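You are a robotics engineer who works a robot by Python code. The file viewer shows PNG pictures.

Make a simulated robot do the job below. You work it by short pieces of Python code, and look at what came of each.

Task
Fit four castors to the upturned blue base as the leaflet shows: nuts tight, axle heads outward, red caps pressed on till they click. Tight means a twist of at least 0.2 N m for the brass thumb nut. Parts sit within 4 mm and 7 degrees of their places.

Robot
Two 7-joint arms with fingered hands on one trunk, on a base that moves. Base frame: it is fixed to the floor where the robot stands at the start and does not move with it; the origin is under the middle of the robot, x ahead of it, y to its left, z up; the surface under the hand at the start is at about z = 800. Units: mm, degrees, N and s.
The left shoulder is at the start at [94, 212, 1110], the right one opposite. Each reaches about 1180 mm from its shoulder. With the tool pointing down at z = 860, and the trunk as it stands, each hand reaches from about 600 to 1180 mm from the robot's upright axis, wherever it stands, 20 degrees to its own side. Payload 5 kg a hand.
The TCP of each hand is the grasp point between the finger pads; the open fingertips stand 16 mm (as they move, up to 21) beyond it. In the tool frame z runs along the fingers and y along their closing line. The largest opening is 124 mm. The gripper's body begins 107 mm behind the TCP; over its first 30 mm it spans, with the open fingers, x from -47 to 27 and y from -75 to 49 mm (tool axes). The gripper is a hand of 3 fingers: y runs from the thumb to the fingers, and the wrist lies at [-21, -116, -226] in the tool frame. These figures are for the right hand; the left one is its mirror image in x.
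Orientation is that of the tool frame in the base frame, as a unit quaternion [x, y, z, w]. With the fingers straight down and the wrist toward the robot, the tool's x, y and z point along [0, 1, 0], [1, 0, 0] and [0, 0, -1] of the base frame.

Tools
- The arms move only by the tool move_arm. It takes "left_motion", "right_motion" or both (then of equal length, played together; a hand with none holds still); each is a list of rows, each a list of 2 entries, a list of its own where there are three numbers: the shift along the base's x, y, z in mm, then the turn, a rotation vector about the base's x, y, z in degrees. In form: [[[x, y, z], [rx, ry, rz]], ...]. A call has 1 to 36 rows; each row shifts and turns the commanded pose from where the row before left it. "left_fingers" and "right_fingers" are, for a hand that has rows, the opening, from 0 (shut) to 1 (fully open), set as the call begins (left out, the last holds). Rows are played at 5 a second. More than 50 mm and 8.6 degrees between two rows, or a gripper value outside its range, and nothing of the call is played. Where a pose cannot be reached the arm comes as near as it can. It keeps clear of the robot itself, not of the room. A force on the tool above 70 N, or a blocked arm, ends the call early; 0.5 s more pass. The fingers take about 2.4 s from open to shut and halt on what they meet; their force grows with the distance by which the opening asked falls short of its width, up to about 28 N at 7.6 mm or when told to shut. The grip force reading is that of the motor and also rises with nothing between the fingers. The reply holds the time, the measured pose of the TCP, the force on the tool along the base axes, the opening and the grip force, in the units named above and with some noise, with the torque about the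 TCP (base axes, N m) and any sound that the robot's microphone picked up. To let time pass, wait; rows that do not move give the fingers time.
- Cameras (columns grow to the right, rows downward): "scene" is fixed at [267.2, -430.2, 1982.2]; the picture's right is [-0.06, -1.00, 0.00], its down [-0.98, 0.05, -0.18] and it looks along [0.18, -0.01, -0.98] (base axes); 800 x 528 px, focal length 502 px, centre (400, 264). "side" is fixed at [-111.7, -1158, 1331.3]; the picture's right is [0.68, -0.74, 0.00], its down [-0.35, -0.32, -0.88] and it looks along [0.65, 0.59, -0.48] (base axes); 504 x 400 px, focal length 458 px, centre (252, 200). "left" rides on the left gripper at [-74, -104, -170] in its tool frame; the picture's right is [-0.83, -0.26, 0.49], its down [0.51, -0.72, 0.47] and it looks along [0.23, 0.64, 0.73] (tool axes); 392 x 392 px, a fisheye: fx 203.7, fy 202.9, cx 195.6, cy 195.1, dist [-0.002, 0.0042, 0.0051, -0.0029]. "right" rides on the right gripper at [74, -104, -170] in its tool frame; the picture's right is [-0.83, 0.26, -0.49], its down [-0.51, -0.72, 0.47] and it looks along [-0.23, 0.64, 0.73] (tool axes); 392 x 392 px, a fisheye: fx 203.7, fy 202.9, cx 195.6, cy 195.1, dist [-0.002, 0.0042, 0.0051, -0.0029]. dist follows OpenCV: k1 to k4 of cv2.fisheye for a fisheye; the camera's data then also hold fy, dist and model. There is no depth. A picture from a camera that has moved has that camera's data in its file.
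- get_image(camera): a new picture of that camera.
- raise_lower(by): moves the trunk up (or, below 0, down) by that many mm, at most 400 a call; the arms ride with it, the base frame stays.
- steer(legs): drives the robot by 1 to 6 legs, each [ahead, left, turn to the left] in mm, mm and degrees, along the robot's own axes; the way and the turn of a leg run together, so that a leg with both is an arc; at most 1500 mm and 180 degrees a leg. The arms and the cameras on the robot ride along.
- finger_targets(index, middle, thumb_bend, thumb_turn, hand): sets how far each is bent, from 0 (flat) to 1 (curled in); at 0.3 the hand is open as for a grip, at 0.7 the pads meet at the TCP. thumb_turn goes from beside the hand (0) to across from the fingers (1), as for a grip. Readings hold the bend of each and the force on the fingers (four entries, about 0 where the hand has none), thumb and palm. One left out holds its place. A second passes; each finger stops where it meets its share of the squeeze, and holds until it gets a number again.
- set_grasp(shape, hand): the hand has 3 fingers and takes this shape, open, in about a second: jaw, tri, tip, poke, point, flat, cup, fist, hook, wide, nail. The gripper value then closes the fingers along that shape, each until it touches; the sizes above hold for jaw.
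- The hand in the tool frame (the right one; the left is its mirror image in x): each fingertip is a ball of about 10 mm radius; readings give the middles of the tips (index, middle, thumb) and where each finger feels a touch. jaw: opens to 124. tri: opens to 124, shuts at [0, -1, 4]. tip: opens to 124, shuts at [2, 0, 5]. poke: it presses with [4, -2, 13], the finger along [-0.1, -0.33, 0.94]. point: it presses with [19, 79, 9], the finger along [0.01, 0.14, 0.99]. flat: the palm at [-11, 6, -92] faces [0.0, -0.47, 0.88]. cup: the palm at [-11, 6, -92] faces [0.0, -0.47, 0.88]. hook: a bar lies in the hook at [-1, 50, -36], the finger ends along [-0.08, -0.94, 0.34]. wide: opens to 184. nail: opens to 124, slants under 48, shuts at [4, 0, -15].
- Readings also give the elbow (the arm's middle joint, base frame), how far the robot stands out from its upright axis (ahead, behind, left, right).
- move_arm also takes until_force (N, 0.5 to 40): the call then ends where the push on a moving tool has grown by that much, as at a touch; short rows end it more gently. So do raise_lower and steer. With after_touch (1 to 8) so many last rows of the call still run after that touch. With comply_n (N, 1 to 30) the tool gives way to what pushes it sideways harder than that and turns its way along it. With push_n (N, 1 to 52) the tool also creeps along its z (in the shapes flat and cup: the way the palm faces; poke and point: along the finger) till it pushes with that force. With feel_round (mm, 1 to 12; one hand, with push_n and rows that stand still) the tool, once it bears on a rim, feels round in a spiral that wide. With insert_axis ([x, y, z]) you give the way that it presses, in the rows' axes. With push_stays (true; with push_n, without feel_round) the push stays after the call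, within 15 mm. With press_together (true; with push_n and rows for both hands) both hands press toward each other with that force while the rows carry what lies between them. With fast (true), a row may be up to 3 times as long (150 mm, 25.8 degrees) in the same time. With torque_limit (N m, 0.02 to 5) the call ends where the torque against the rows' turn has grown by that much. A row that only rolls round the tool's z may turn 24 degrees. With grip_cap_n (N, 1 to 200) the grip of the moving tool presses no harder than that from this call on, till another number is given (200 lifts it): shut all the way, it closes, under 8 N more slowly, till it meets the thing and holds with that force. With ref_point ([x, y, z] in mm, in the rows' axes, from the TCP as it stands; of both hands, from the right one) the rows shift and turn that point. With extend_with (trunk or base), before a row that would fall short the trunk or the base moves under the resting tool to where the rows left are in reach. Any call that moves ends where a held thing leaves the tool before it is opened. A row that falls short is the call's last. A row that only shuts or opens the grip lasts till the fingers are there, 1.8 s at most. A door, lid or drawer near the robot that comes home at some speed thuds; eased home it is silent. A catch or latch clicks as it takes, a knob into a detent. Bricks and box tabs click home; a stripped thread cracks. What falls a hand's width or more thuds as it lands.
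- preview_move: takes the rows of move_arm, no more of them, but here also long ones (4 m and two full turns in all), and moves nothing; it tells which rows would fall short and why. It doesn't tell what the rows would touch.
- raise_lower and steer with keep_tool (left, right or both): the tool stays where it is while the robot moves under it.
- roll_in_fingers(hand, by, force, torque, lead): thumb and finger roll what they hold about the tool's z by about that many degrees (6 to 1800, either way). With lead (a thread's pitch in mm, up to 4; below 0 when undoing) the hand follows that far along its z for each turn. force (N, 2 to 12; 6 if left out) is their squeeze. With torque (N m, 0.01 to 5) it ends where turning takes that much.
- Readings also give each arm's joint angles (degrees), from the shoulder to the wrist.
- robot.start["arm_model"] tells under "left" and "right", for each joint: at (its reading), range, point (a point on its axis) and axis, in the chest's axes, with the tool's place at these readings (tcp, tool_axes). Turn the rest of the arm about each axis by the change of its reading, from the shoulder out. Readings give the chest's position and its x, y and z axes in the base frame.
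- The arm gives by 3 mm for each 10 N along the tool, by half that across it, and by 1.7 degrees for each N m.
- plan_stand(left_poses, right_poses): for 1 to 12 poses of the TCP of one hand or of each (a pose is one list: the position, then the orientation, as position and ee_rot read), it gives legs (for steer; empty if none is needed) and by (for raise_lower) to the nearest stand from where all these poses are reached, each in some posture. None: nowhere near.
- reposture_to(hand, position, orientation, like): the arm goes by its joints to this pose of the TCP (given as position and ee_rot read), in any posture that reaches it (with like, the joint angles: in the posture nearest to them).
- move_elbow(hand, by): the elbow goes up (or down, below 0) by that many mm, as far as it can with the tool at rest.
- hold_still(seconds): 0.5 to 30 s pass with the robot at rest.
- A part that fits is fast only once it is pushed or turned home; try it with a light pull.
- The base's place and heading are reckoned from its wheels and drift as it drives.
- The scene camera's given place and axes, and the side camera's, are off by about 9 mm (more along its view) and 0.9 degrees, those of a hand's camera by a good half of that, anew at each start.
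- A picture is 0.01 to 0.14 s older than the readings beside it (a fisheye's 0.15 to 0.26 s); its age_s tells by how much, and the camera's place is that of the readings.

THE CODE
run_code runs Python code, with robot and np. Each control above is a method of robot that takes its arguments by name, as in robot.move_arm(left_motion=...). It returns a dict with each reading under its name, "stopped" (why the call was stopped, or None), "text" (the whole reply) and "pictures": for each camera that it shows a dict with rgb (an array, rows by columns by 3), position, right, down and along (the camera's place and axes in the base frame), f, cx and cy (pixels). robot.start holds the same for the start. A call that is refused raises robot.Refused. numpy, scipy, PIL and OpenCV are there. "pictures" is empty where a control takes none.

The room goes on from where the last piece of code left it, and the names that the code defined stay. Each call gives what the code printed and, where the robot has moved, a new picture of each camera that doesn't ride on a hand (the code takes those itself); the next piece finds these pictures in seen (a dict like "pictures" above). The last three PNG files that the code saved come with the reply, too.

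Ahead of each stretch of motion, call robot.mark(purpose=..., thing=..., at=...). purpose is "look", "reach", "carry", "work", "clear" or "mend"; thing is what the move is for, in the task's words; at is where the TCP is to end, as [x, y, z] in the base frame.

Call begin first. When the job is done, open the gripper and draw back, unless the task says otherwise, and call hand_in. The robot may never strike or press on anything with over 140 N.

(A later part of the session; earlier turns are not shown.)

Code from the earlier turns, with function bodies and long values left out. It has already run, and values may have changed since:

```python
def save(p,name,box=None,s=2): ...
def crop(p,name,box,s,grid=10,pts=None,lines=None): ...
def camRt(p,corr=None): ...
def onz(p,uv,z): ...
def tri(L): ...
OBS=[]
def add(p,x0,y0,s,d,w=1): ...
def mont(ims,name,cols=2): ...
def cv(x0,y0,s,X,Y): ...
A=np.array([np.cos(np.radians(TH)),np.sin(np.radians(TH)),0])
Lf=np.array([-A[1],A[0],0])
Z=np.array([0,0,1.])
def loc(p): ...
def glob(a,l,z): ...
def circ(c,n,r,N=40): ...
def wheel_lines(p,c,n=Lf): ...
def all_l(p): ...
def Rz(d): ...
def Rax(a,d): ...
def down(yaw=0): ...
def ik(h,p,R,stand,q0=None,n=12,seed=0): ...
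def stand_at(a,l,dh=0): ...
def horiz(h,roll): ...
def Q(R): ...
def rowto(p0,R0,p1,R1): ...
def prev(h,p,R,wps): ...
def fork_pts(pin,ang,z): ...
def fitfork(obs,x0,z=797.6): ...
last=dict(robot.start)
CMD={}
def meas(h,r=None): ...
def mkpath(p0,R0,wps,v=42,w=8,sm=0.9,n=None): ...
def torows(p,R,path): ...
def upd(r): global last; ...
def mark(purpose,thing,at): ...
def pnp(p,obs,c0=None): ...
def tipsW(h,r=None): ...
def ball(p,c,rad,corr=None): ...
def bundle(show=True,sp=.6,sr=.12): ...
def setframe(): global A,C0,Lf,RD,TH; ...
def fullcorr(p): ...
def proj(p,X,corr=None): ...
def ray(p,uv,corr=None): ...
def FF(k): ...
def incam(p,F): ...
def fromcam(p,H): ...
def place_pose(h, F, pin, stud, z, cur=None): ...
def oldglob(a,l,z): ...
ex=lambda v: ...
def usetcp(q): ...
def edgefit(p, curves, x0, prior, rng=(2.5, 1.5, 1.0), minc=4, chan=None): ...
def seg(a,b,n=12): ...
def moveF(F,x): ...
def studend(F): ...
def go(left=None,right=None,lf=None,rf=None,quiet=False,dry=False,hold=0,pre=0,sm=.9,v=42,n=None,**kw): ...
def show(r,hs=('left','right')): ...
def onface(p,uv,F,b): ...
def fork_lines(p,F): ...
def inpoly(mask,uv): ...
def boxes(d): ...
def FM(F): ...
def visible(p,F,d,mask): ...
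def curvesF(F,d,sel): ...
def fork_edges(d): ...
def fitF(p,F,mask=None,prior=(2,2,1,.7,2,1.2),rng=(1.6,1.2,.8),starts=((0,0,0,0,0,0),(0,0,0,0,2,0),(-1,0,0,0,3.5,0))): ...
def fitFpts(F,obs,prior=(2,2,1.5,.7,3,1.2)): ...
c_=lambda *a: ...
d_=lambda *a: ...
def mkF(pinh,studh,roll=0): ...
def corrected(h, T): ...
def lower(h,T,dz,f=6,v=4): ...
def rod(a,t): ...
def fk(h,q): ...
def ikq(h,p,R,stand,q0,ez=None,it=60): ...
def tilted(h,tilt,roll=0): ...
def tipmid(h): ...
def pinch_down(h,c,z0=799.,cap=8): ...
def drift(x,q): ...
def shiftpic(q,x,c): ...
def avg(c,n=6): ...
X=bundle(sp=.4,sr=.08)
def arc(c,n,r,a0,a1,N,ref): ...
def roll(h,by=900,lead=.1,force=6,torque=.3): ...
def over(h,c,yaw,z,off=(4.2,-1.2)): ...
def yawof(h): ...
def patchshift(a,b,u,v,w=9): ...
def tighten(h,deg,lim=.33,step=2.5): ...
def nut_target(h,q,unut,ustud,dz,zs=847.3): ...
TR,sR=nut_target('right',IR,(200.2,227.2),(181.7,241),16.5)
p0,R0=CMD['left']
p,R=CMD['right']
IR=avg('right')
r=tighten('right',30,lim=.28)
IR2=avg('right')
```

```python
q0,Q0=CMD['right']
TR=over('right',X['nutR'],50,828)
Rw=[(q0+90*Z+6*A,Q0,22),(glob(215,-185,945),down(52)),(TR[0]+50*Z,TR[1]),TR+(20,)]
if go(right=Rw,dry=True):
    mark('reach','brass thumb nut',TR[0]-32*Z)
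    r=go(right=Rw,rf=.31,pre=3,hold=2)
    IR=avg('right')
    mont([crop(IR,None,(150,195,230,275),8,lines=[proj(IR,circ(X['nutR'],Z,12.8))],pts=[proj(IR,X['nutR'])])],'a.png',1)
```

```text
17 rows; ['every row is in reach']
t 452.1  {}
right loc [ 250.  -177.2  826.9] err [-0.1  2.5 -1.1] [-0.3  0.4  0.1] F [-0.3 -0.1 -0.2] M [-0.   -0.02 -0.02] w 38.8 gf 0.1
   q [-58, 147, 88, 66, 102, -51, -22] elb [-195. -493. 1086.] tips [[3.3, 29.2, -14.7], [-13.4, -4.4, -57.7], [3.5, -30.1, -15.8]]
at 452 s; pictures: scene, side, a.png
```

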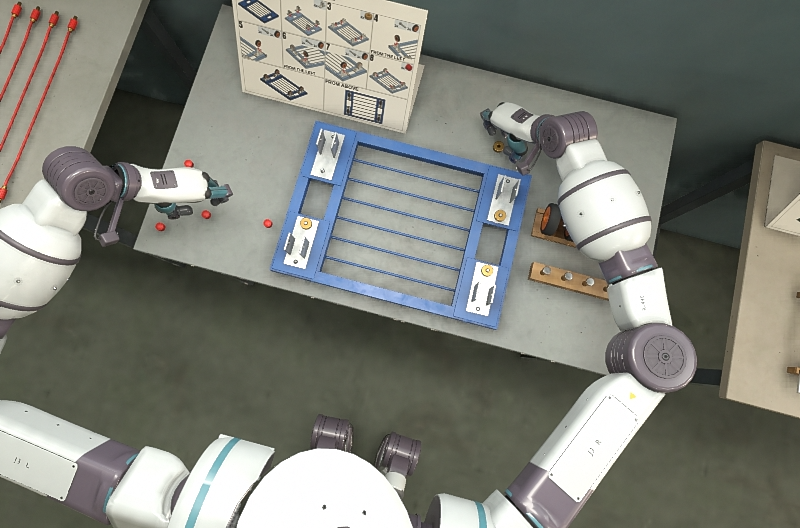

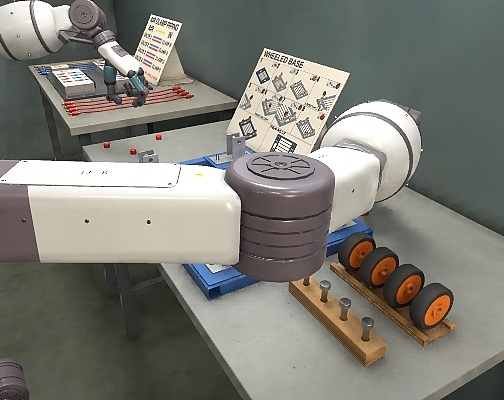

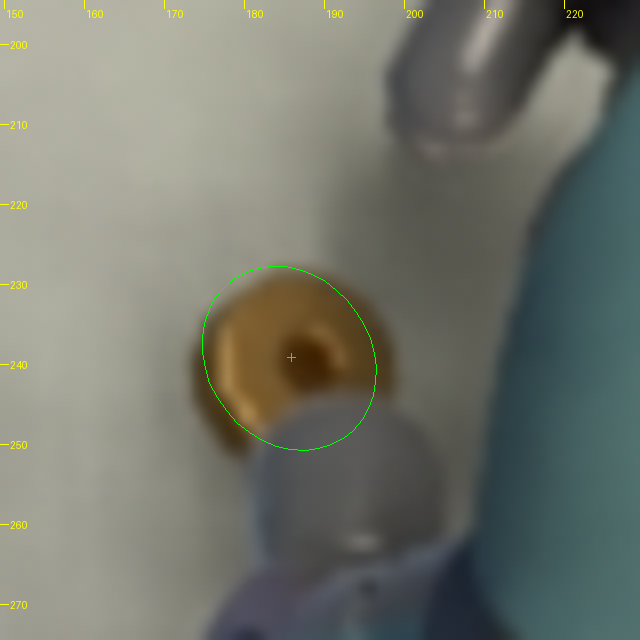

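```python
uR=cv(150,195,8,308,364); OBS.append((IR,'nutR',uR,1)); cR=onz(IR,uR,812.9)
CMD['right']=meas('right')
r=pinch_down('right',cR,z0=798)
CMD['right']=meas('right'); q0,Q0=CMD['right']
TR=over('right',X['studFL'],122,872,(3.5,-1))
Rw=[(q0+24*Z,Q0,8),(glob(225,-170,930),down(55),30),(glob(60,0,960),down(95)),(TR[0]+60*Z-10*A,TR[1]),TR+(16,)]
go(right=Rw,dry=True)
STN=(np.array(last['chest position']),np.array(last['chest axes']).T)
for p,R in[(glob(-100,-420,1020),down(70)),(glob(0,-450,1020),down(70)),(glob(-50,-550,1020),down(70)),(glob(60,-200,1000),down(80)),TR]:
    print(loc(p),[(round(o[0]),o[2].round().tolist(),loc(o[3][3]).round().tolist()) for o in (ikq('right',p,R,STN,last['right_joint angles']),ikq('right',p,R,STN,[100,40,-60,100,100,-70,-30]))])
```

```text
t 454.7  {}
right loc [ 250.9 -181.8  803. ] err [0. 0. 0.] [0. 0. 0.] F [ 0.1  0.3 -0.1] M [0.06 0.02 0.  ] w 38.8 gf 0.1
   q [-59, 147, 88, 66, 102, -50, -23] elb [-195. -489. 1074.] tips [[3.3, 29.2, -14.7], [-13.4, -4.4, -57.7], [3.5, -30.1, -15.8]]
t 456.9  {}
right loc [ 249.  -183.3  802.1] err [0. 0. 0.] [0. 0. 0.] F [ 0.1 -0.4  3.4] M [-0.01 -0.   -0.05] w 18.5 gf 5.1
   q [-59, 147, 88, 66, 102, -50, -23] elb [-199. -489. 1072.] tips [[5.3, 17.7, -14.6], [-13.4, -3.9, -64.9], [3.2, -23.2, -16.7]] ff [4.7, 0.0, 0.0, 0.0, 5.2, 0.0] touch [[6.2, 11.0, -10.3], None, [1.3, -15.1, -8.5]]
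24 rows; ['right hand would fall short: row 12, 13, 14, 15, 16, 17, 18, 19, 20, 22 (row 12: joint 2 at its end (1 is at the shoulder); short by 31.0 mm and 5.0 degrees; another posture of the arm reaches the last pose; with extend_with the robot looks for a place from which the rows are in reach)']
[-100. -420. 1020.] [(0, [-41.0, 99.0, 92.0, 110.0, 121.0, -75.0, -39.0], [-504.0, -726.0, 1134.0]), (0, [103.0, 78.0, -47.0, 110.0, 115.0, -82.0, -35.0], [-486.0, -721.0, 1080.0])]
[  -0. -450. 1020.] [(0, [-41.0, 109.0, 89.0, 93.0, 122.0, -77.0, -48.0], [-431.0, -700.0, 1150.0]), (0, [107.0, 67.0, -49.0, 93.0, 110.0, -88.0, -42.0], [-404.0, -689.0, 1063.0])]
[ -50. -550. 1020.] [(0, [-41.0, 101.0, 91.0, 91.0, 124.0, -83.0, -55.0], [-495.0, -723.0, 1135.0]), (0, [105.0, 77.0, -48.0, 91.0, 116.0, -90.0, -51.0], [-477.0, -718.0, 1080.0])]
[  60. -200. 1000.] [(0, [-41.0, 131.0, 85.0, 92.0, 122.0, -66.0, -40.0], [-281.0, -596.0, 1181.0]), (0, [113.0, 44.0, -57.0, 92.0, 102.0, -84.0, -33.0], [-255.0, -572.0, 1047.0])]
[ 70.02 218.39 872.  ] [(359, [-53.0, 147.0, 85.0, 73.0, 126.0, -67.0, -64.0], [-194.0, -489.0, 1119.0]), (0, [118.0, -3.0, -75.0, 52.0, 109.0, -83.0, -69.0], [-142.0, -199.0, 1053.0])]
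at 457 s; pictures: scene, side
```

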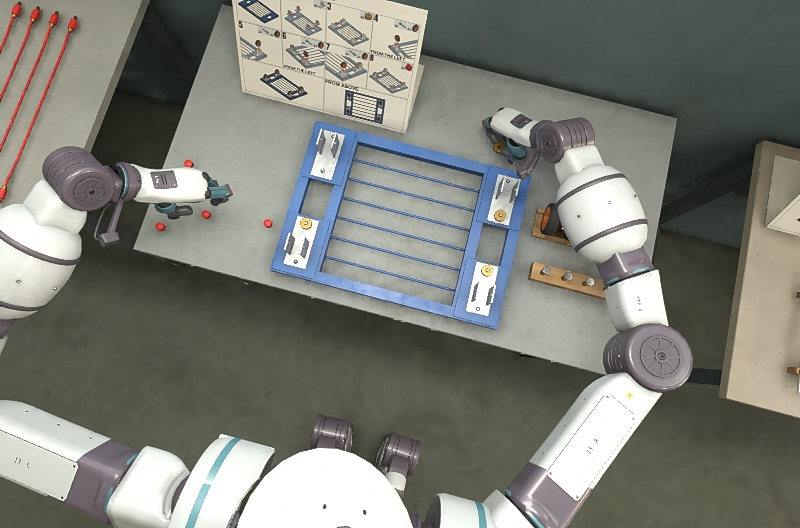

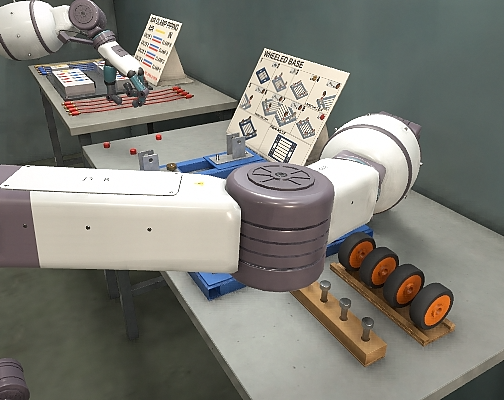

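```python
IR=avg('right')
mark('mend','brass thumb nut',CMD['right'][0]-6*Z)
p,R=CMD['right']
r=go(right=[(p+1*Z,R)],rf=.31,hold=2,quiet=True)
IR2=avg('right'); show(r,('right',)); print(loc(tipmid('right')),loc(cR))
mont([crop(q,None,(160,195,240,275),8,lines=[ball(q,t,9) for t in q['tips'][[0,2]]]+[proj(q,circ(cR,Z,12.8))]) for q in(IR,IR2)],'a.png')
```

```text
t 458.0  {}
right loc [ 249.6 -181.6  803.1] err [0.6 1.8 0. ] [ 0.   0.1 -0. ] F [-0.   0.   0.9] M [ 0.01  0.   -0.01] w 33.7 gf 0.0
   q [-58, 147, 86, 66, 103, -49, -23] elb [-196. -492. 1077.] tips [[4.1, 24.6, -14.3], [-14.3, -3.7, -62.7], [3.5, -30.0, -16.6]]
[ 245.03 -181.14  818.58] [ 248.31 -179.38  812.9 ]
at 458 s; pictures: scene, side, a.png
```

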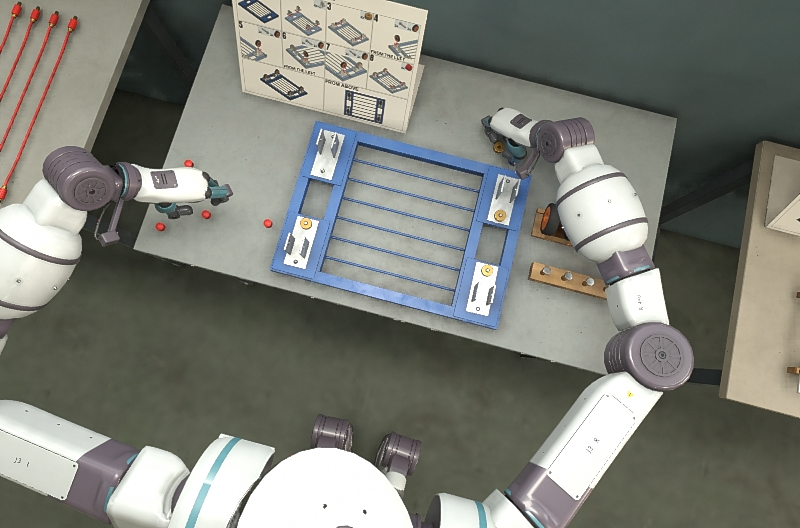

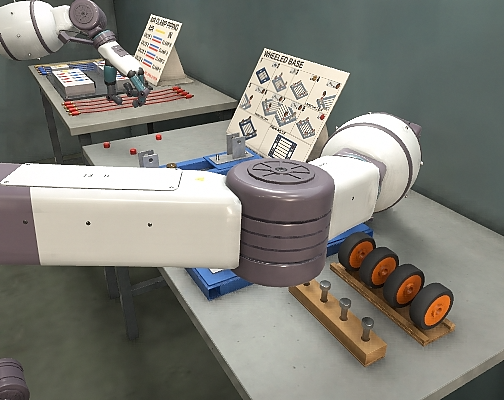

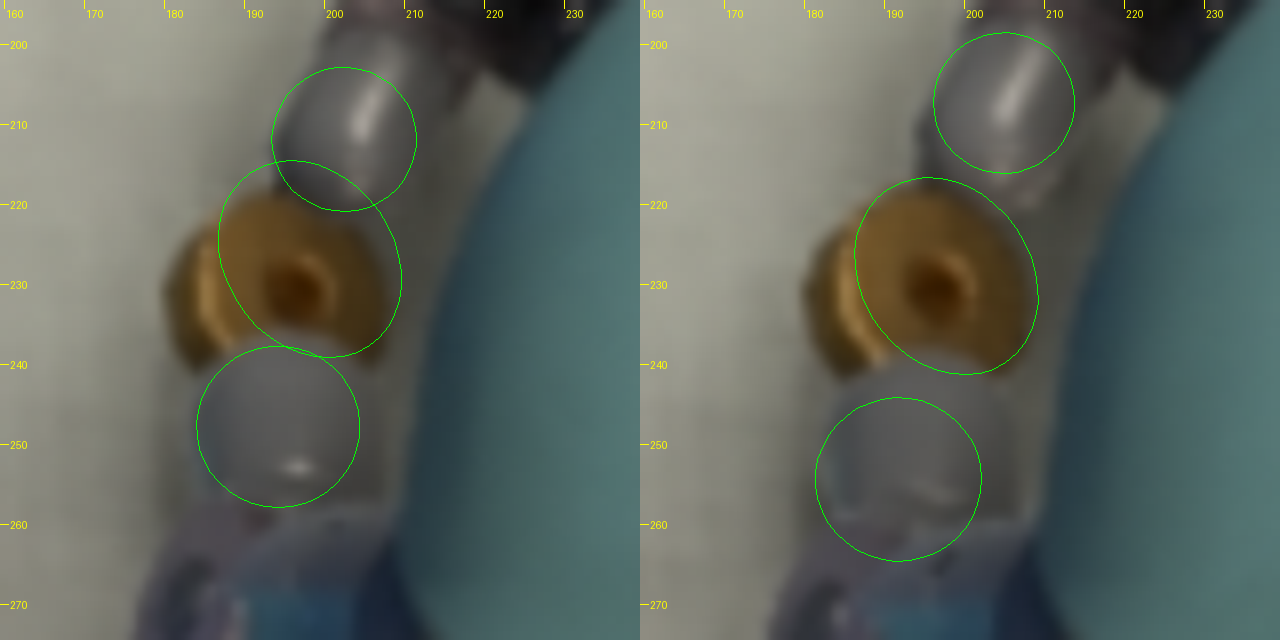

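```python
cR=onz(IR2,np.array([196.3,230.7]),812.9); print(loc(cR))
p,R=CMD['right']; pm,Rm=meas('right'); m=pm+Rm@np.array([4,-0.3,0]); d=(cR-m)*[1,1,0]
r=go(right=[(p+d,R,3),(p+d-9*Z,R,2.5)],sm=0,until_force=2.5)
if r['right_position'][2]<798:
    r=go(right=[CMD['right']],rf=0,hold=4,push_n=3,grip_cap_n=8)
    IR_g=avg('right'); mont([crop(IR_g,None,(160,195,240,275),8,lines=[ball(IR_g,t,9) for t in IR_g['tips'][[0,2]]])],'a.png',1)
```

```text
[ 245.49 -180.83  812.9 ]
t 459.4  {}
right loc [ 248.8 -184.1  795.6] err [0.7 0.8 1.5] [ 0.1  0.1 -0. ] F [-0.9  0.2  2. ] M [ 0.05 -0.    0.04] w 38.7 gf 0.1
   q [-58, 147, 84, 66, 105, -48, -24] elb [-196. -489. 1083.] tips [[5.0, 29.6, -15.4], [-12.4, -4.3, -57.0], [2.8, -30.7, -16.3]] ff [1.7, 0.1, 0.1, 0.0, 0.0, 0.0] touch [[8.7, 23.7, -3.0], None, None]
t 462.2  {}
right loc [ 248.9 -183.9  794.8] err [0. 0. 0.] [0. 0. 0.] F [0.7 0.4 3.4] M [ 0.02  0.04 -0.04] w 19.9 gf 8.7
   q [-58, 147, 84, 66, 105, -48, -24] elb [-198. -495. 1083.] tips [[4.9, 18.5, -14.9], [-12.0, -3.1, -71.1], [2.8, -23.0, -16.1]] ff [8.8, 0.1, 0.0, 0.0, 6.5, 0.0] touch [[7.0, 11.0, -12.2], None, [1.3, -13.2, -15.8]]
at 462 s; pictures: scene, side, a.png
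```

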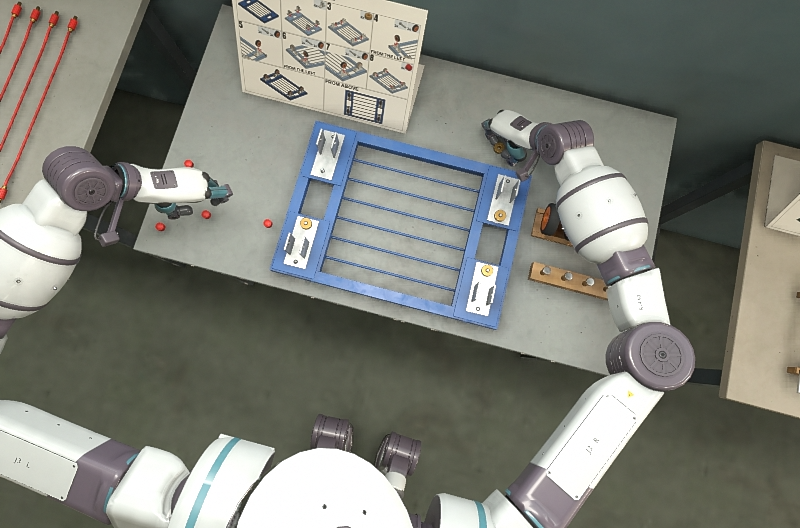

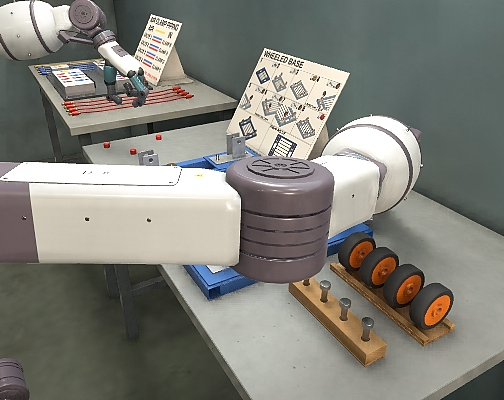

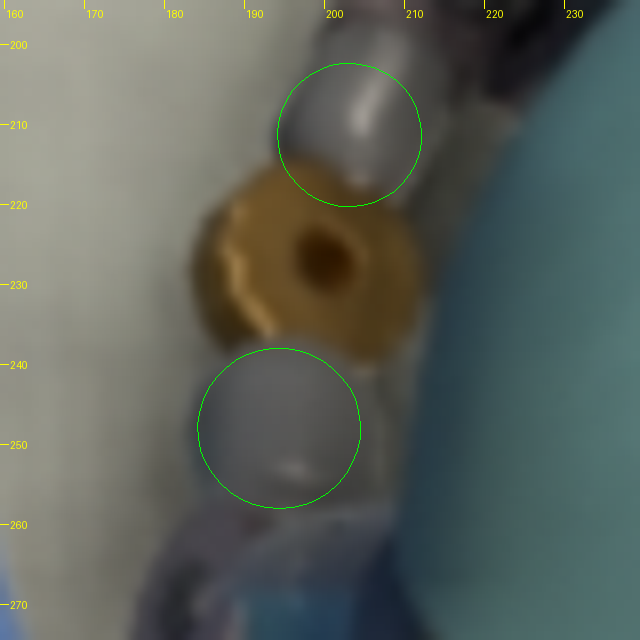

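```python
CMD['right']=meas('right'); q0,Q0=CMD['right']
P1=(glob(30,-370,1020),down(68)); P2=(glob(-50,-340,1020),down(72))
qa=ikq('right',*P1,STN,last['right_joint angles'])[2]; qb=ikq('right',*P2,STN,[105,60,-50,100,110,-80,-35],ez=1080)[2]; print(qa.round(),qb.round())
for s in np.linspace(0,1,7):
    t,R_,pts,_=fk('right',qa+(qb-qa)*s); print(loc(STN[1]@t+STN[0]).round(),round(np.degrees(np.arccos(-(STN[1]@R_)[2,2]))),loc(STN[1]@pts[3]+STN[0]).round())
mark('carry','brass thumb nut',TR[0]-40*Z)
r=go(right=[(q0+24*Z,Q0,8),(glob(235,-200,935),down(52),30),P1])
try:
    r=upd(robot.reposture_to(hand='right',position=list(map(float,P2[0])),orientation=list(map(float,Q(P2[1]))),like=list(map(float,qb)))); CMD['right']=meas('right'); show(r,('right',))
except robot.Refused as e: print('refused',e)
```

```text
[-41. 115.  89.  95. 120. -71. -39.] [113.  68. -57. 108. 111. -80. -30.]
[  30. -370. 1020.] 1 [-384. -677. 1161.]
[ -12. -486. 1058.] 7 [-470. -706. 1203.]
[ -65. -566. 1057.] 6 [-546. -728. 1185.]
[ -96. -583. 1024.] 1 [-579. -738. 1127.]
[ -89. -534.  993.] 5 [-555. -734. 1068.]
[ -65. -440.  992.] 6 [-486. -718. 1044.]
[ -50. -340. 1020.] 1 [-404. -690. 1080.]
t 465.8  {}
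right loc [  29.3 -369.2 1018. ] err [-0.7  0.8 -2. ] [-0.  -0.5 -0.2] F [ 0.3 -0.1 -1.1] M [ 0.01  0.01 -0.01] w 19.7 gf 8.2
   q [-43, 115, 91, 95, 118, -71, -38] elb [-382. -674. 1152.] tips [[4.9, 18.5, -14.9], [-12.0, -3.1, -71.1], [2.8, -23.0, -16.1]] ff [5.8, 0.0, 0.0, 0.0, 5.8, 0.0] touch [[6.4, 10.8, -15.1], None, [2.3, -14.0, -16.1]]
refused it found no way there; nothing moved
at 466 s; pictures: scene, side
```

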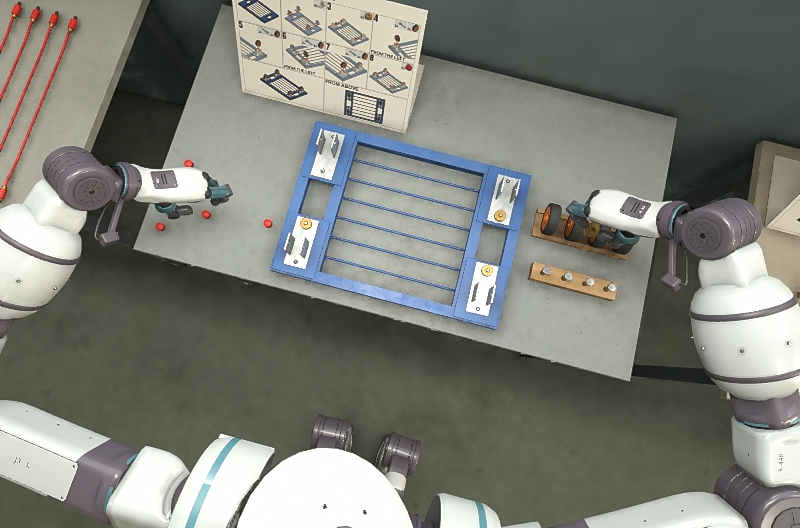

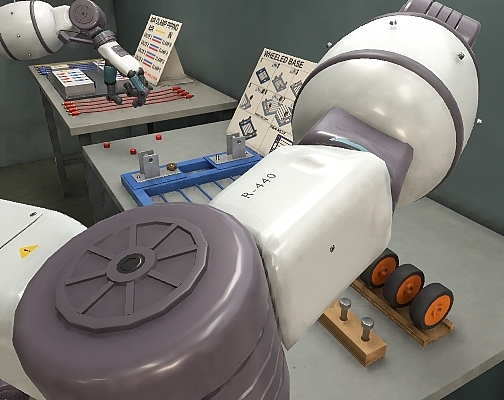

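```python
P2=(glob(-90,-460,1015),down(72)); qa=np.array(last['right_joint angles'])
qb=ikq('right',*P2,STN,[100,70,-50,100,115,-80,-35],ez=1075)[2]; print(qa.round(),qb.round())
for s in np.linspace(0,1,7):
    t,R_,pts,_=fk('right',qa+(qb-qa)*s); print(loc(STN[1]@t+STN[0]).round(),round(np.degrees(np.arccos(-(STN[1]@R_)[2,2]))),loc(STN[1]@pts[3]+STN[0]).round())
try:
    r=upd(robot.reposture_to(hand='right',position=list(map(float,P2[0])),orientation=list(map(float,Q(P2[1]))),like=list(map(float,qb)))); CMD['right']=meas('right'); show(r,('right',))
    Rw=[(glob(20,60,975),down(105)),(TR[0]+60*Z-15*A-10*Lf,TR[1]),TR+(16,)]
    go(right=Rw,dry=True)
except robot.Refused as e: print('refused',e)
```

```text
[-43. 115.  91.  95. 118. -71. -38.] [100.  78. -44. 105. 116. -85. -42.]
[  30. -368. 1017.] 1 [-384. -677. 1153.]
[  -7. -466. 1057.] 7 [-454. -701. 1202.]
[ -57. -547. 1071.] 9 [-526. -721. 1204.]
[ -99. -587. 1055.] 6 [-573. -733. 1169.]
[-115. -579. 1027.] 2 [-580. -738. 1119.]
[-107. -530. 1009.] 1 [-548. -734. 1080.]
[ -90. -460. 1015.] 1 [-490. -722. 1075.]
refused it found no way there; nothing moved
at 466 s; pictures: scene, side
```

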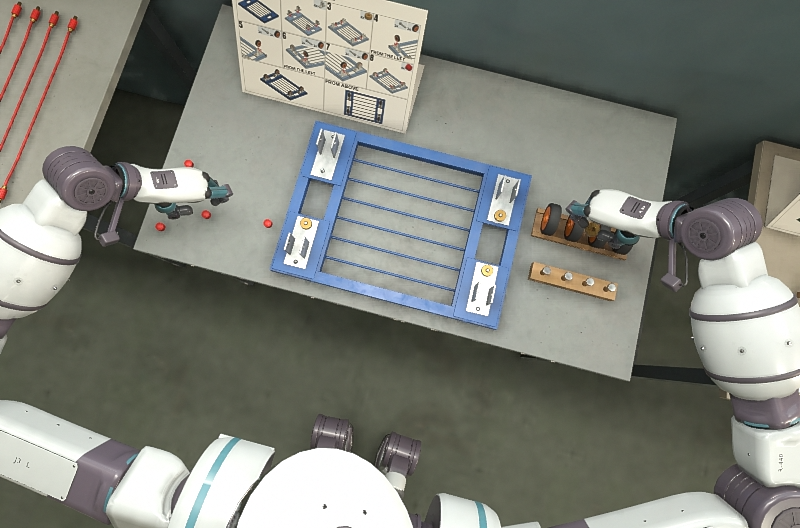

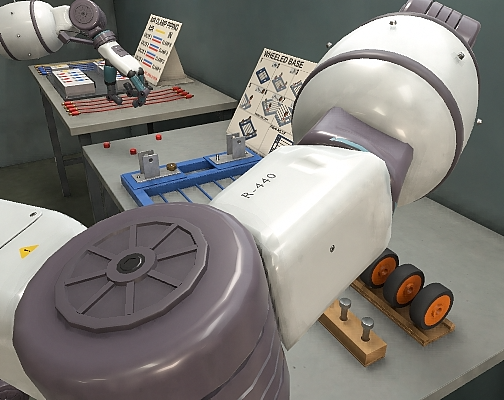

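```python
done=False
for p,yaw,ez in[((-100,-540,1020),72,1080),((-110,-520,1000),70,1040),((-130,-470,1000),70,1000),((-100,-500,1080),70,1080),((-150,-420,1000),65,980),((-110,-580,1030),68,1110)]:
    P2=(glob(*p),down(yaw)); o=ikq('right',*P2,STN,[100,70,-50,100,115,-80,-35],ez=ez); qb=o[2]; print(p,round(o[0],1),qb.round())
    try:
        r=upd(robot.reposture_to(hand='right',position=list(map(float,P2[0])),orientation=list(map(float,Q(P2[1]))),like=list(map(float,qb)))); CMD['right']=meas('right'); show(r,('right',)); done=True; break
    except robot.Refused as e: print('refused',e)
```

```text
(-100, -540, 1020) 0.0 [ 94.  82. -38.  99. 119. -89. -51.]
t 475.3  {}
right loc [ -99.4 -539.6 1020.9] err [0. 0. 0.] [0. 0. 0.] F [ 1.3 -0.1 -0.7] M [ 0.    0.02 -0.03] w 18.8 gf 8.0
   q [92, 81, -35, 99, 119, -90, -50] elb [-519. -732. 1080.] tips [[5.8, 17.7, -13.6], [-12.0, -3.1, -71.1], [2.8, -23.0, -16.1]] ff [6.1, 0.1, 0.0, 0.0, 6.1, 0.0] touch [[5.5, 10.9, -15.0], None, [3.1, -14.3, -16.5]]
at 475 s; pictures: scene, side
```

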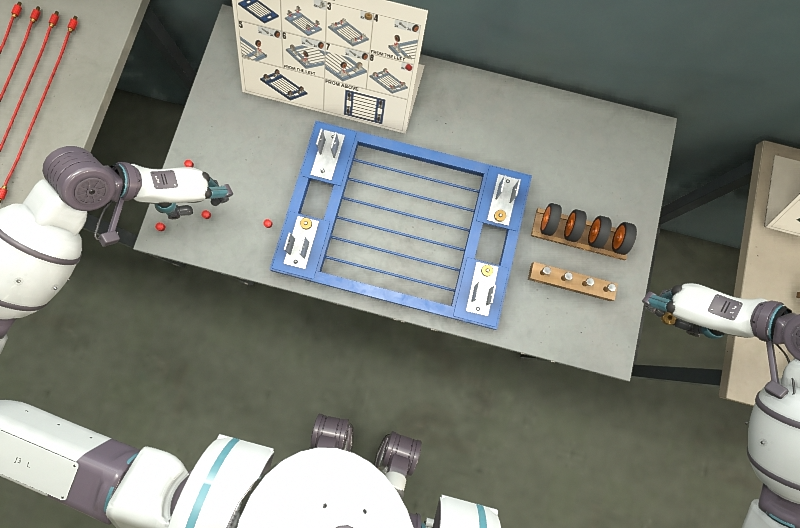

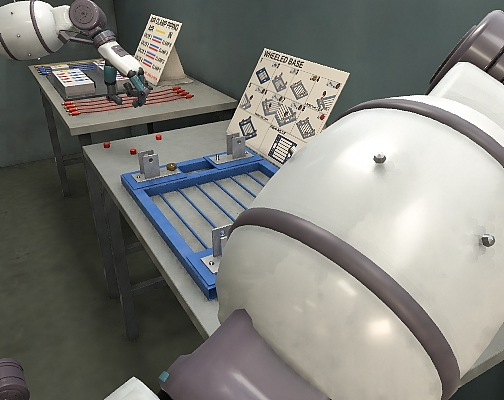

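```python
S2=avg('scene',12)
TR=over('right',X['studFL'],118,872,(3.5,-1))
Rw=[(glob(10,60,975),down(105)),(TR[0]+60*Z-15*A-10*Lf,TR[1]),TR+(16,)]
if go(right=Rw,dry=True,v=48):
    r=go(right=Rw,hold=2,v=48)
    IR=avg('right')
    mont([crop(IR,None,(155,205,225,265),10,pts=[proj(IR,X['studFL'])])],'a.png',1)
```

```text
22 rows; ['every row is in reach']
t 480.1  {}
right loc [ 69.3 219.1 870.9] err [-0.9  0.9 -1.1] [ 0.3 -0.   0. ] F [-0.2 -0.1 -0.7] M [-0.01 -0.    0.  ] w 18.8 gf 8.5
   q [116, -2, -73, 55, 106, -82, -64] elb [-144. -210. 1042.] tips [[6.2, 17.2, -14.8], [-12.0, -3.1, -71.1], [3.4, -21.7, -15.9]] ff [6.1, 0.1, 0.0, 0.1, 6.0, 0.0] touch [[5.9, 11.3, -15.5], None, [3.7, -14.0, -15.7]]
at 480 s; pictures: scene, side, a.png
```

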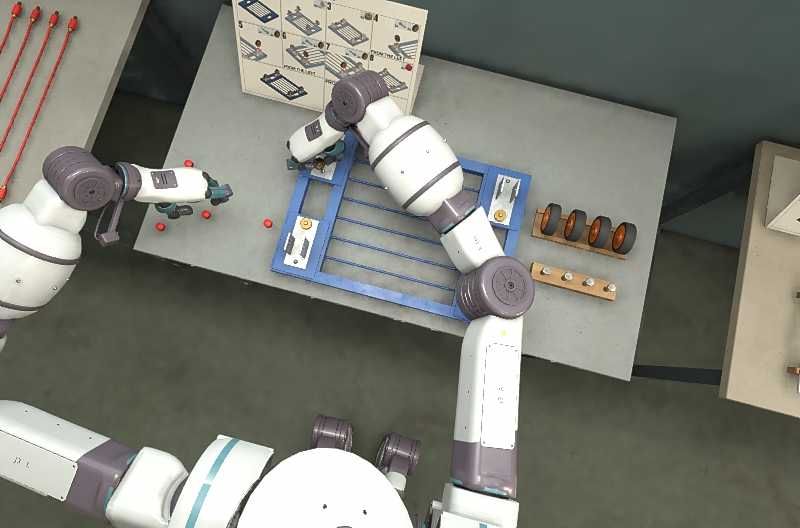

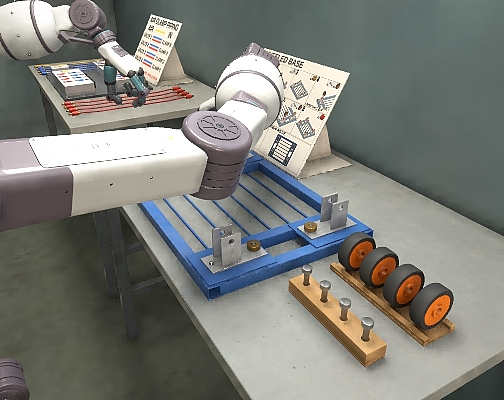

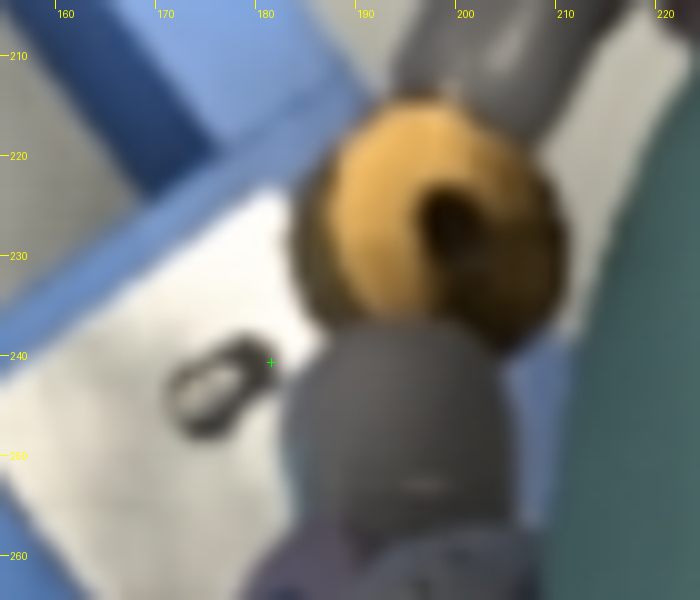

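```python
TR,sR=nut_target('right',IR,(200,227),(179,241.2),17.3); OBS.append((IR,'studFL',np.array([179,241.2]),.8))
CMD['right']=meas('right')
r=go(right=[TR],v=10,sm=0,hold=1)
r=lower('right',TR,20,f=3,v=2.5)
IR=avg('right')
if r['stopped'] and r['right_position'][2]<835.5:
    mark('work','brass thumb nut',CMD['right'][0]-5*Z)
    r=roll('right',by=1000,lead=1.5,torque=.1)
    IR2=avg('right')
    mont([crop(q,None,(165,200,235,260),8,pts=[proj(q,sR),proj(q,tipmid('right'))]) for q in (IR,IR2)],'a.png')
else: mont([crop(IR,None,(165,200,235,260),8,pts=[proj(IR,sR)])],'a.png',1)
```

```text
right nut [ 66.17 215.91 888.2 ] [  4.22  -1.25 -17.31] stud [ 66.12 212.82 847.3 ]
t 481.4  {}
right loc [ 68.3 216.5 848.2] err [-1.   0.5 -0.8] [ 0.  -0.1 -0. ] F [-0.4 -0.6 -1.1] M [ 0.    0.   -0.05] w 18.8 gf 8.7
   q [114, -1, -73, 55, 105, -81, -65] elb [-147. -213. 1026.] tips [[6.2, 17.2, -14.8], [-12.0, -3.1, -71.1], [3.4, -21.7, -15.9]] ff [6.1, 0.0, 0.0, 0.0, 5.9, 0.1] touch [[6.5, 10.8, -15.3], None, [2.9, -14.2, -15.9]]
t 482.9 STOP stopped in row 5 (right hand): the force on the tool changed by as much as was asked; the commanded pose now lies on the row's line, as far along as t {}
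right loc [ 69.9 214.1 843.2] err [0. 0. 0.] [0. 0. 0.] F [-0.1  1.1  0.8] M [-0.   -0.03  0.  ] w 19.3 gf 7.8
   q [114, -1, -73, 55, 104, -81, -65] elb [-144. -213. 1022.] tips [[6.2, 17.2, -14.8], [-12.0, -3.1, -71.1], [2.7, -22.4, -16.4]] ff [6.5, 0.0, 0.1, 0.0, 6.6, 0.0] touch [[5.9, 10.8, -14.9], None, [2.5, -14.2, -15.8]]
at 483 s; pictures: scene, side, a.png
```

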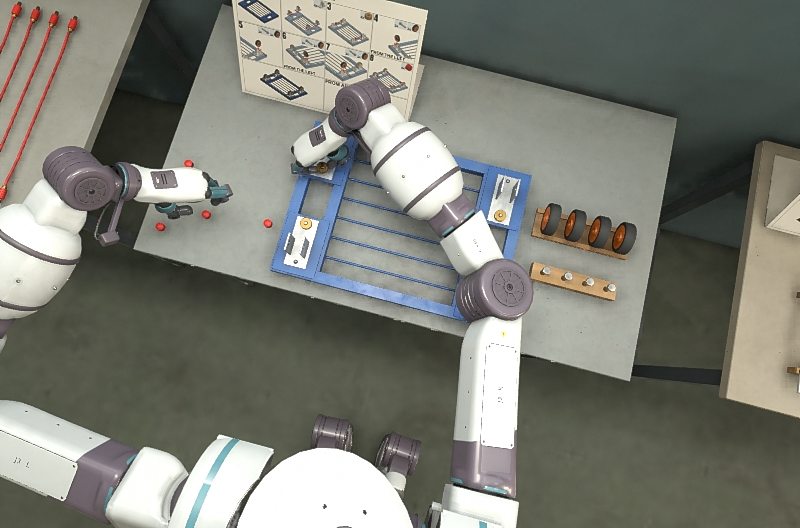

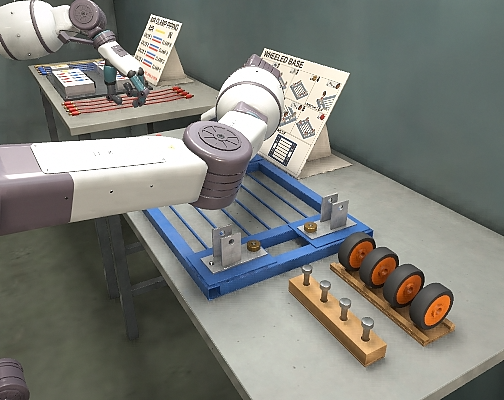

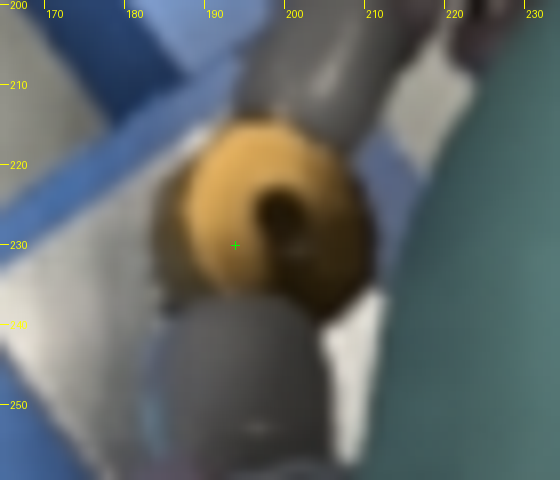

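```python
p,R=CMD['right']
r=go(right=[(p-0.6*A+2.0*Lf+0.3*Z,R,1)],sm=0,hold=1)
p,R=CMD['right']
r=go(right=[(p-14*Z,R,2)],sm=0,until_force=3)
IR=avg('right'); mont([crop(IR,None,(165,200,235,260),8,pts=[proj(IR,sR)])],'a.png',1)
```

```text
t 483.9  {}
right loc [ 70.4 216.8 843.5] err [1.1 0.7 0. ] [-0.   0.1  0. ] F [-0.1 -0.1 -0.1] M [ 0.02 -0.03  0.02] w 18.7 gf 8.3
   q [115, -2, -74, 55, 106, -80, -65] elb [-143. -214. 1034.] tips [[6.2, 17.2, -14.8], [-12.0, -3.1, -71.1], [2.7, -22.4, -16.4]] ff [6.4, 0.1, 0.0, 0.1, 6.4, 0.0] touch [[5.6, 11.7, -15.1], None, [3.0, -14.2, -16.5]]
t 486.1 STOP stopped in row 7 (right hand): the force on the tool changed by as much as was asked; the commanded pose now lies on the row's line, as far along as t {}
right loc [ 70.4 216.9 833. ] err [0. 0. 0.] [0. 0. 0.] F [-0.2  0.4  0.8] M [-0.03  0.01  0.03] w 19.1 gf 7.9
   q [114, -2, -74, 54, 105, -80, -66] elb [-146. -212. 1023.] tips [[6.2, 17.2, -14.8], [-12.0, -3.1, -71.1], [2.7, -22.4, -16.4]] ff [6.9, 0.1, 0.0, 0.0, 6.6, 0.0] touch [[5.8, 11.4, -15.0], None, [2.8, -14.3, -15.7]]
at 486 s; pictures: scene, side, a.png
```

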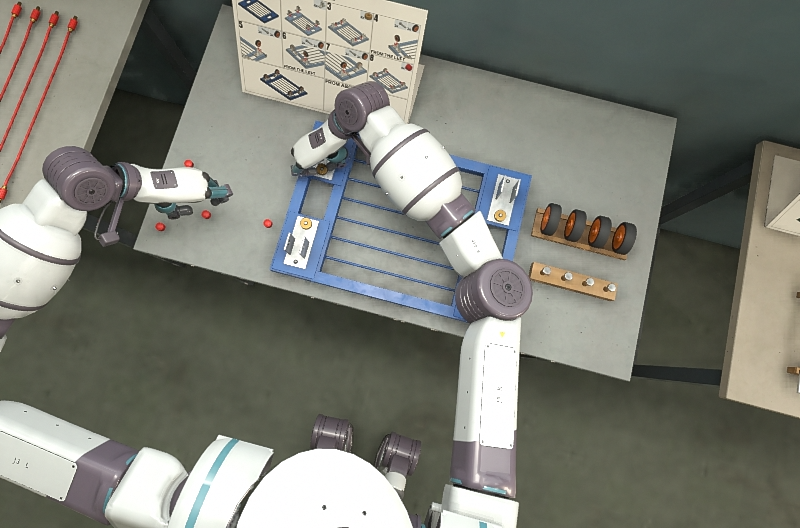

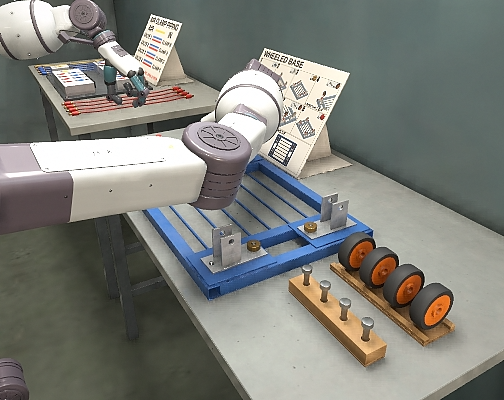

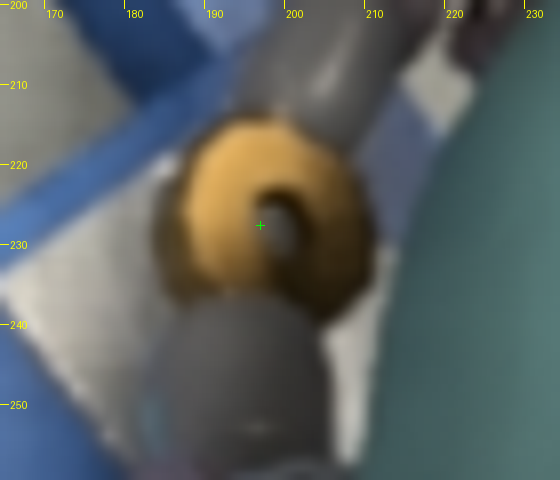

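```python
mark('work','brass thumb nut',CMD['right'][0]-5*Z)
r=roll('right',by=1000,lead=1.45,torque=.1)
if not r['stopped']: r=roll('right',by=165,lead=.5,torque=.1)
print(yawof('right'))
IR2=avg('right')
mont([crop(q,None,(165,200,235,260),8,pts=[proj(q,sR),proj(q,tipmid('right'))]) for q in (IR2,)],'a.png',1)
```

```text
t 545.4  {'fingers rolled': 993.0, 'strokes': 30}
right loc [ 69.  216.9 828.9] err [0. 0. 0.] [0. 0. 0.] F [ 1.  -0.4 -0.1] M [-0.02  0.03 -0.02] w 28.2 gf 0.1
   q [114, -2, -74, 54, 105, -80, -66] elb [-147. -212. 1019.] tips [[8.2, 21.5, -14.6], [-13.5, -3.8, -60.9], [0.6, -25.0, -15.8]]
t 571.5 STOP the twist at the wrist rose to the torque asked for {'fingers rolled': 126.0, 'strokes': 4}
right loc [ 71.8 213.3 826.8] err [0. 0. 0.] [0. 0. 0.] F [-0.4 -0.3  3. ] M [ 0.04 -0.02 -0.01] w 28.5 gf 0.1
   q [111, 7, -75, 74, 84, -63, -18] elb [-151. -283. 1001.] tips [[5.2, 23.4, -14.9], [-12.8, -6.2, -57.8], [3.5, -25.4, -16.5]] ff [3.1, 0.1, 0.1, 0.0, 0.5, 0.0] touch [[9.0, 16.7, -5.6], None, [0.0, -21.3, -5.6]]
79.93334381659827
at 571 s; pictures: scene, side, a.png
```

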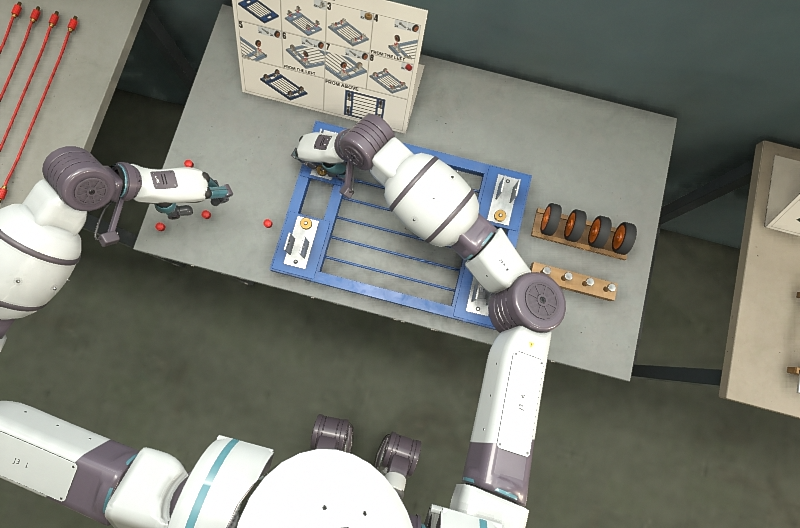

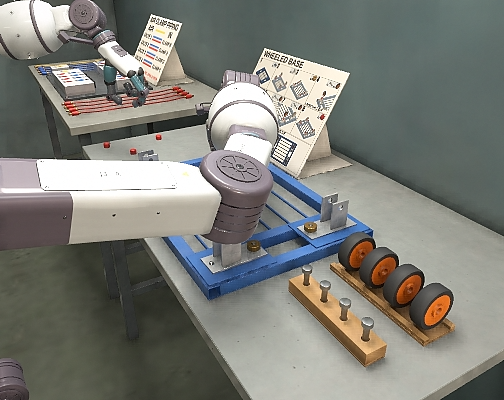

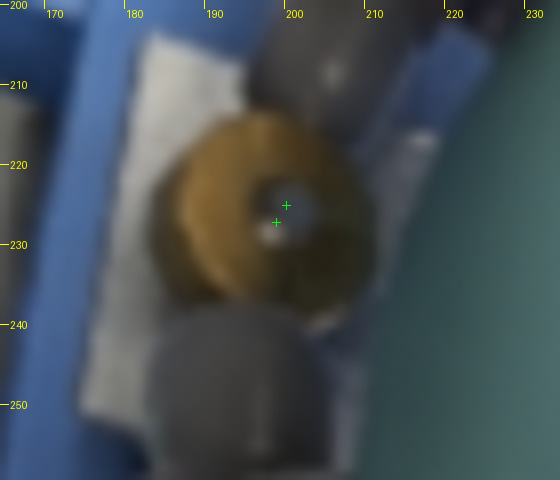

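```python
s_=tipmid('right'); print(loc(s_))
T=over('right',s_,124,828.4,(3.8,-.8))
r=go(right=[over('right',s_,88,829,(3.8,-.8)),T],rf=.27,hold=1,sm=0)
T2=corrected('right',T)
r=go(right=[T2],rf=0,grip_cap_n=200,hold=6)
if r['right_finger_force']>20: r=tighten('right',42,lim=.28)
```

```text
[ 67.53 212.98 842.54]
t 573.4  {}
right loc [ 69.4 220.2 827.5] err [-0.9  4.5 -0.9] [0.3 0.2 0.2] F [-2.2 10.5 -0.9] M [-0.05 -0.06 -0.17] w 37.3 gf 0.0
   q [114, -4, -76, 50, 108, -83, -73] elb [-150. -191. 1034.] tips [[3.2, 31.5, -12.7], [-13.2, -4.4, -56.7], [3.1, -28.6, -15.6]] ff [10.3, 0.1, 0.0, 0.0, 0.3, 0.0] touch [[4.6, 25.5, -3.6], None, [4.2, -17.4, -16.6]]
t 575.0  {}
right loc [ 68.7 217.5 829.4] err [-2.4  6.2  0.1] [0.5 0.4 0.2] F [-3.2 13.2 -2.2] M [ 0.11  0.08 -0.2 ] w 42.6 gf 28.3
   q [116, -4, -78, 50, 110, -82, -74] elb [-146. -194. 1035.] tips [[2.7, 33.6, -13.3], [-13.1, -1.8, -71.5], [2.7, -22.1, -18.3]] ff [29.7, 0.0, 0.0, 0.0, 16.6, 0.0] touch [[2.6, 28.5, -3.5], None, [4.4, -14.1, -13.7]]
t 578.6 STOP stopped in row 13 (right hand): the torque grew by the amount asked; the commanded pose is now the measured one {}
right loc [ 68.8 214.9 828.6] err [0. 0. 0.] [0. 0. 0.] F [ 3.9  6.6 -0.4] M [0.02 0.13 0.18] w 35.2 gf 28.0
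   q [116, 6, -82, 67, 103, -63, -40] elb [-139. -269. 1040.] tips [[2.8, 30.7, -12.8], [-13.1, -1.8, -71.5], [-0.6, -21.8, -17.6]] ff [23.7, 0.0, 0.0, 0.0, 21.0, 0.1] touch [[4.8, 25.7, -4.2], None, [1.9, -14.9, -13.7]]
yaw 95.77479050473306
at 579 s; pictures: scene, side
```

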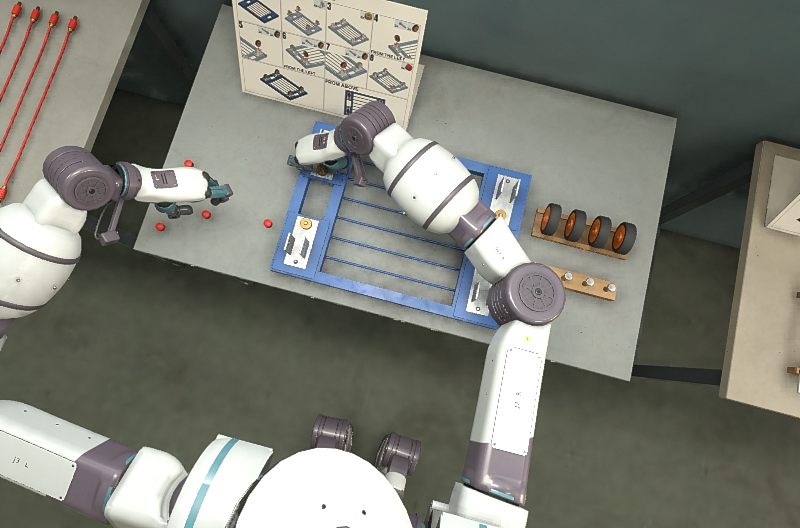

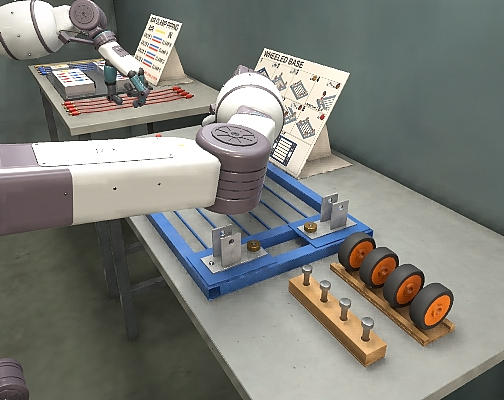

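```python
mark('mend','brass thumb nut',T[0])
p,R=CMD['right']
r=go(right=[(p+4*Z,R)],rf=.38,pre=2,hold=1,sm=0)
CMD['right']=meas('right')
T=over('right',s_,122,831.5,(3.8,-.8))
r=go(right=[T],rf=.23,hold=3,sm=0)
IR=avg('right'); S1=avg('scene',10); print(loc(tipmid('right')))
for k in ['bNL','bFR','bNR']: print(k,patchshift(S2,S1,*proj(S2,X[k]),w=6))
mont([crop(IR,None,(165,200,235,260),8,pts=[proj(IR,tipmid('right'))])],'a.png',1)
```

```text
t 581.5  {}
right loc [ 66.7 212.6 834.7] err [-2.1 -2.3  2.1] [ 0.1 -0.3 -0.8] F [-1.6  0.2  0.4] M [-0.01  0.05  0.02] w 47.0 gf 0.1
   q [117, 6, -82, 68, 102, -63, -38] elb [-139. -273. 1041.] tips [[2.4, 33.6, -15.2], [-12.6, -3.5, -57.9], [2.1, -33.0, -16.6]]
t 583.1  {}
right loc [ 70.2 215.8 830.9] err [-0.2  0.1 -0.6] [-0.2 -0.1  0.2] F [-0.2 -0.3  0.1] M [0.01 0.   0.  ] w 28.5 gf 0.1
   q [117, -2, -81, 51, 112, -80, -72] elb [-146. -204. 1046.] tips [[4.1, 24.1, -13.6], [-13.1, -4.2, -56.3], [2.7, -25.3, -16.8]]
[ 67.59 213.51 846.1 ]
bNL (array([ 0., -0.]), np.float64(0.752648651599884))
bFR (array([0., 0.]), np.float64(1.011042594909668))
bNR (array([ 1.21, -0.14]), np.float64(11.652564897351283))
at 583 s; pictures: scene, side, a.png
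```

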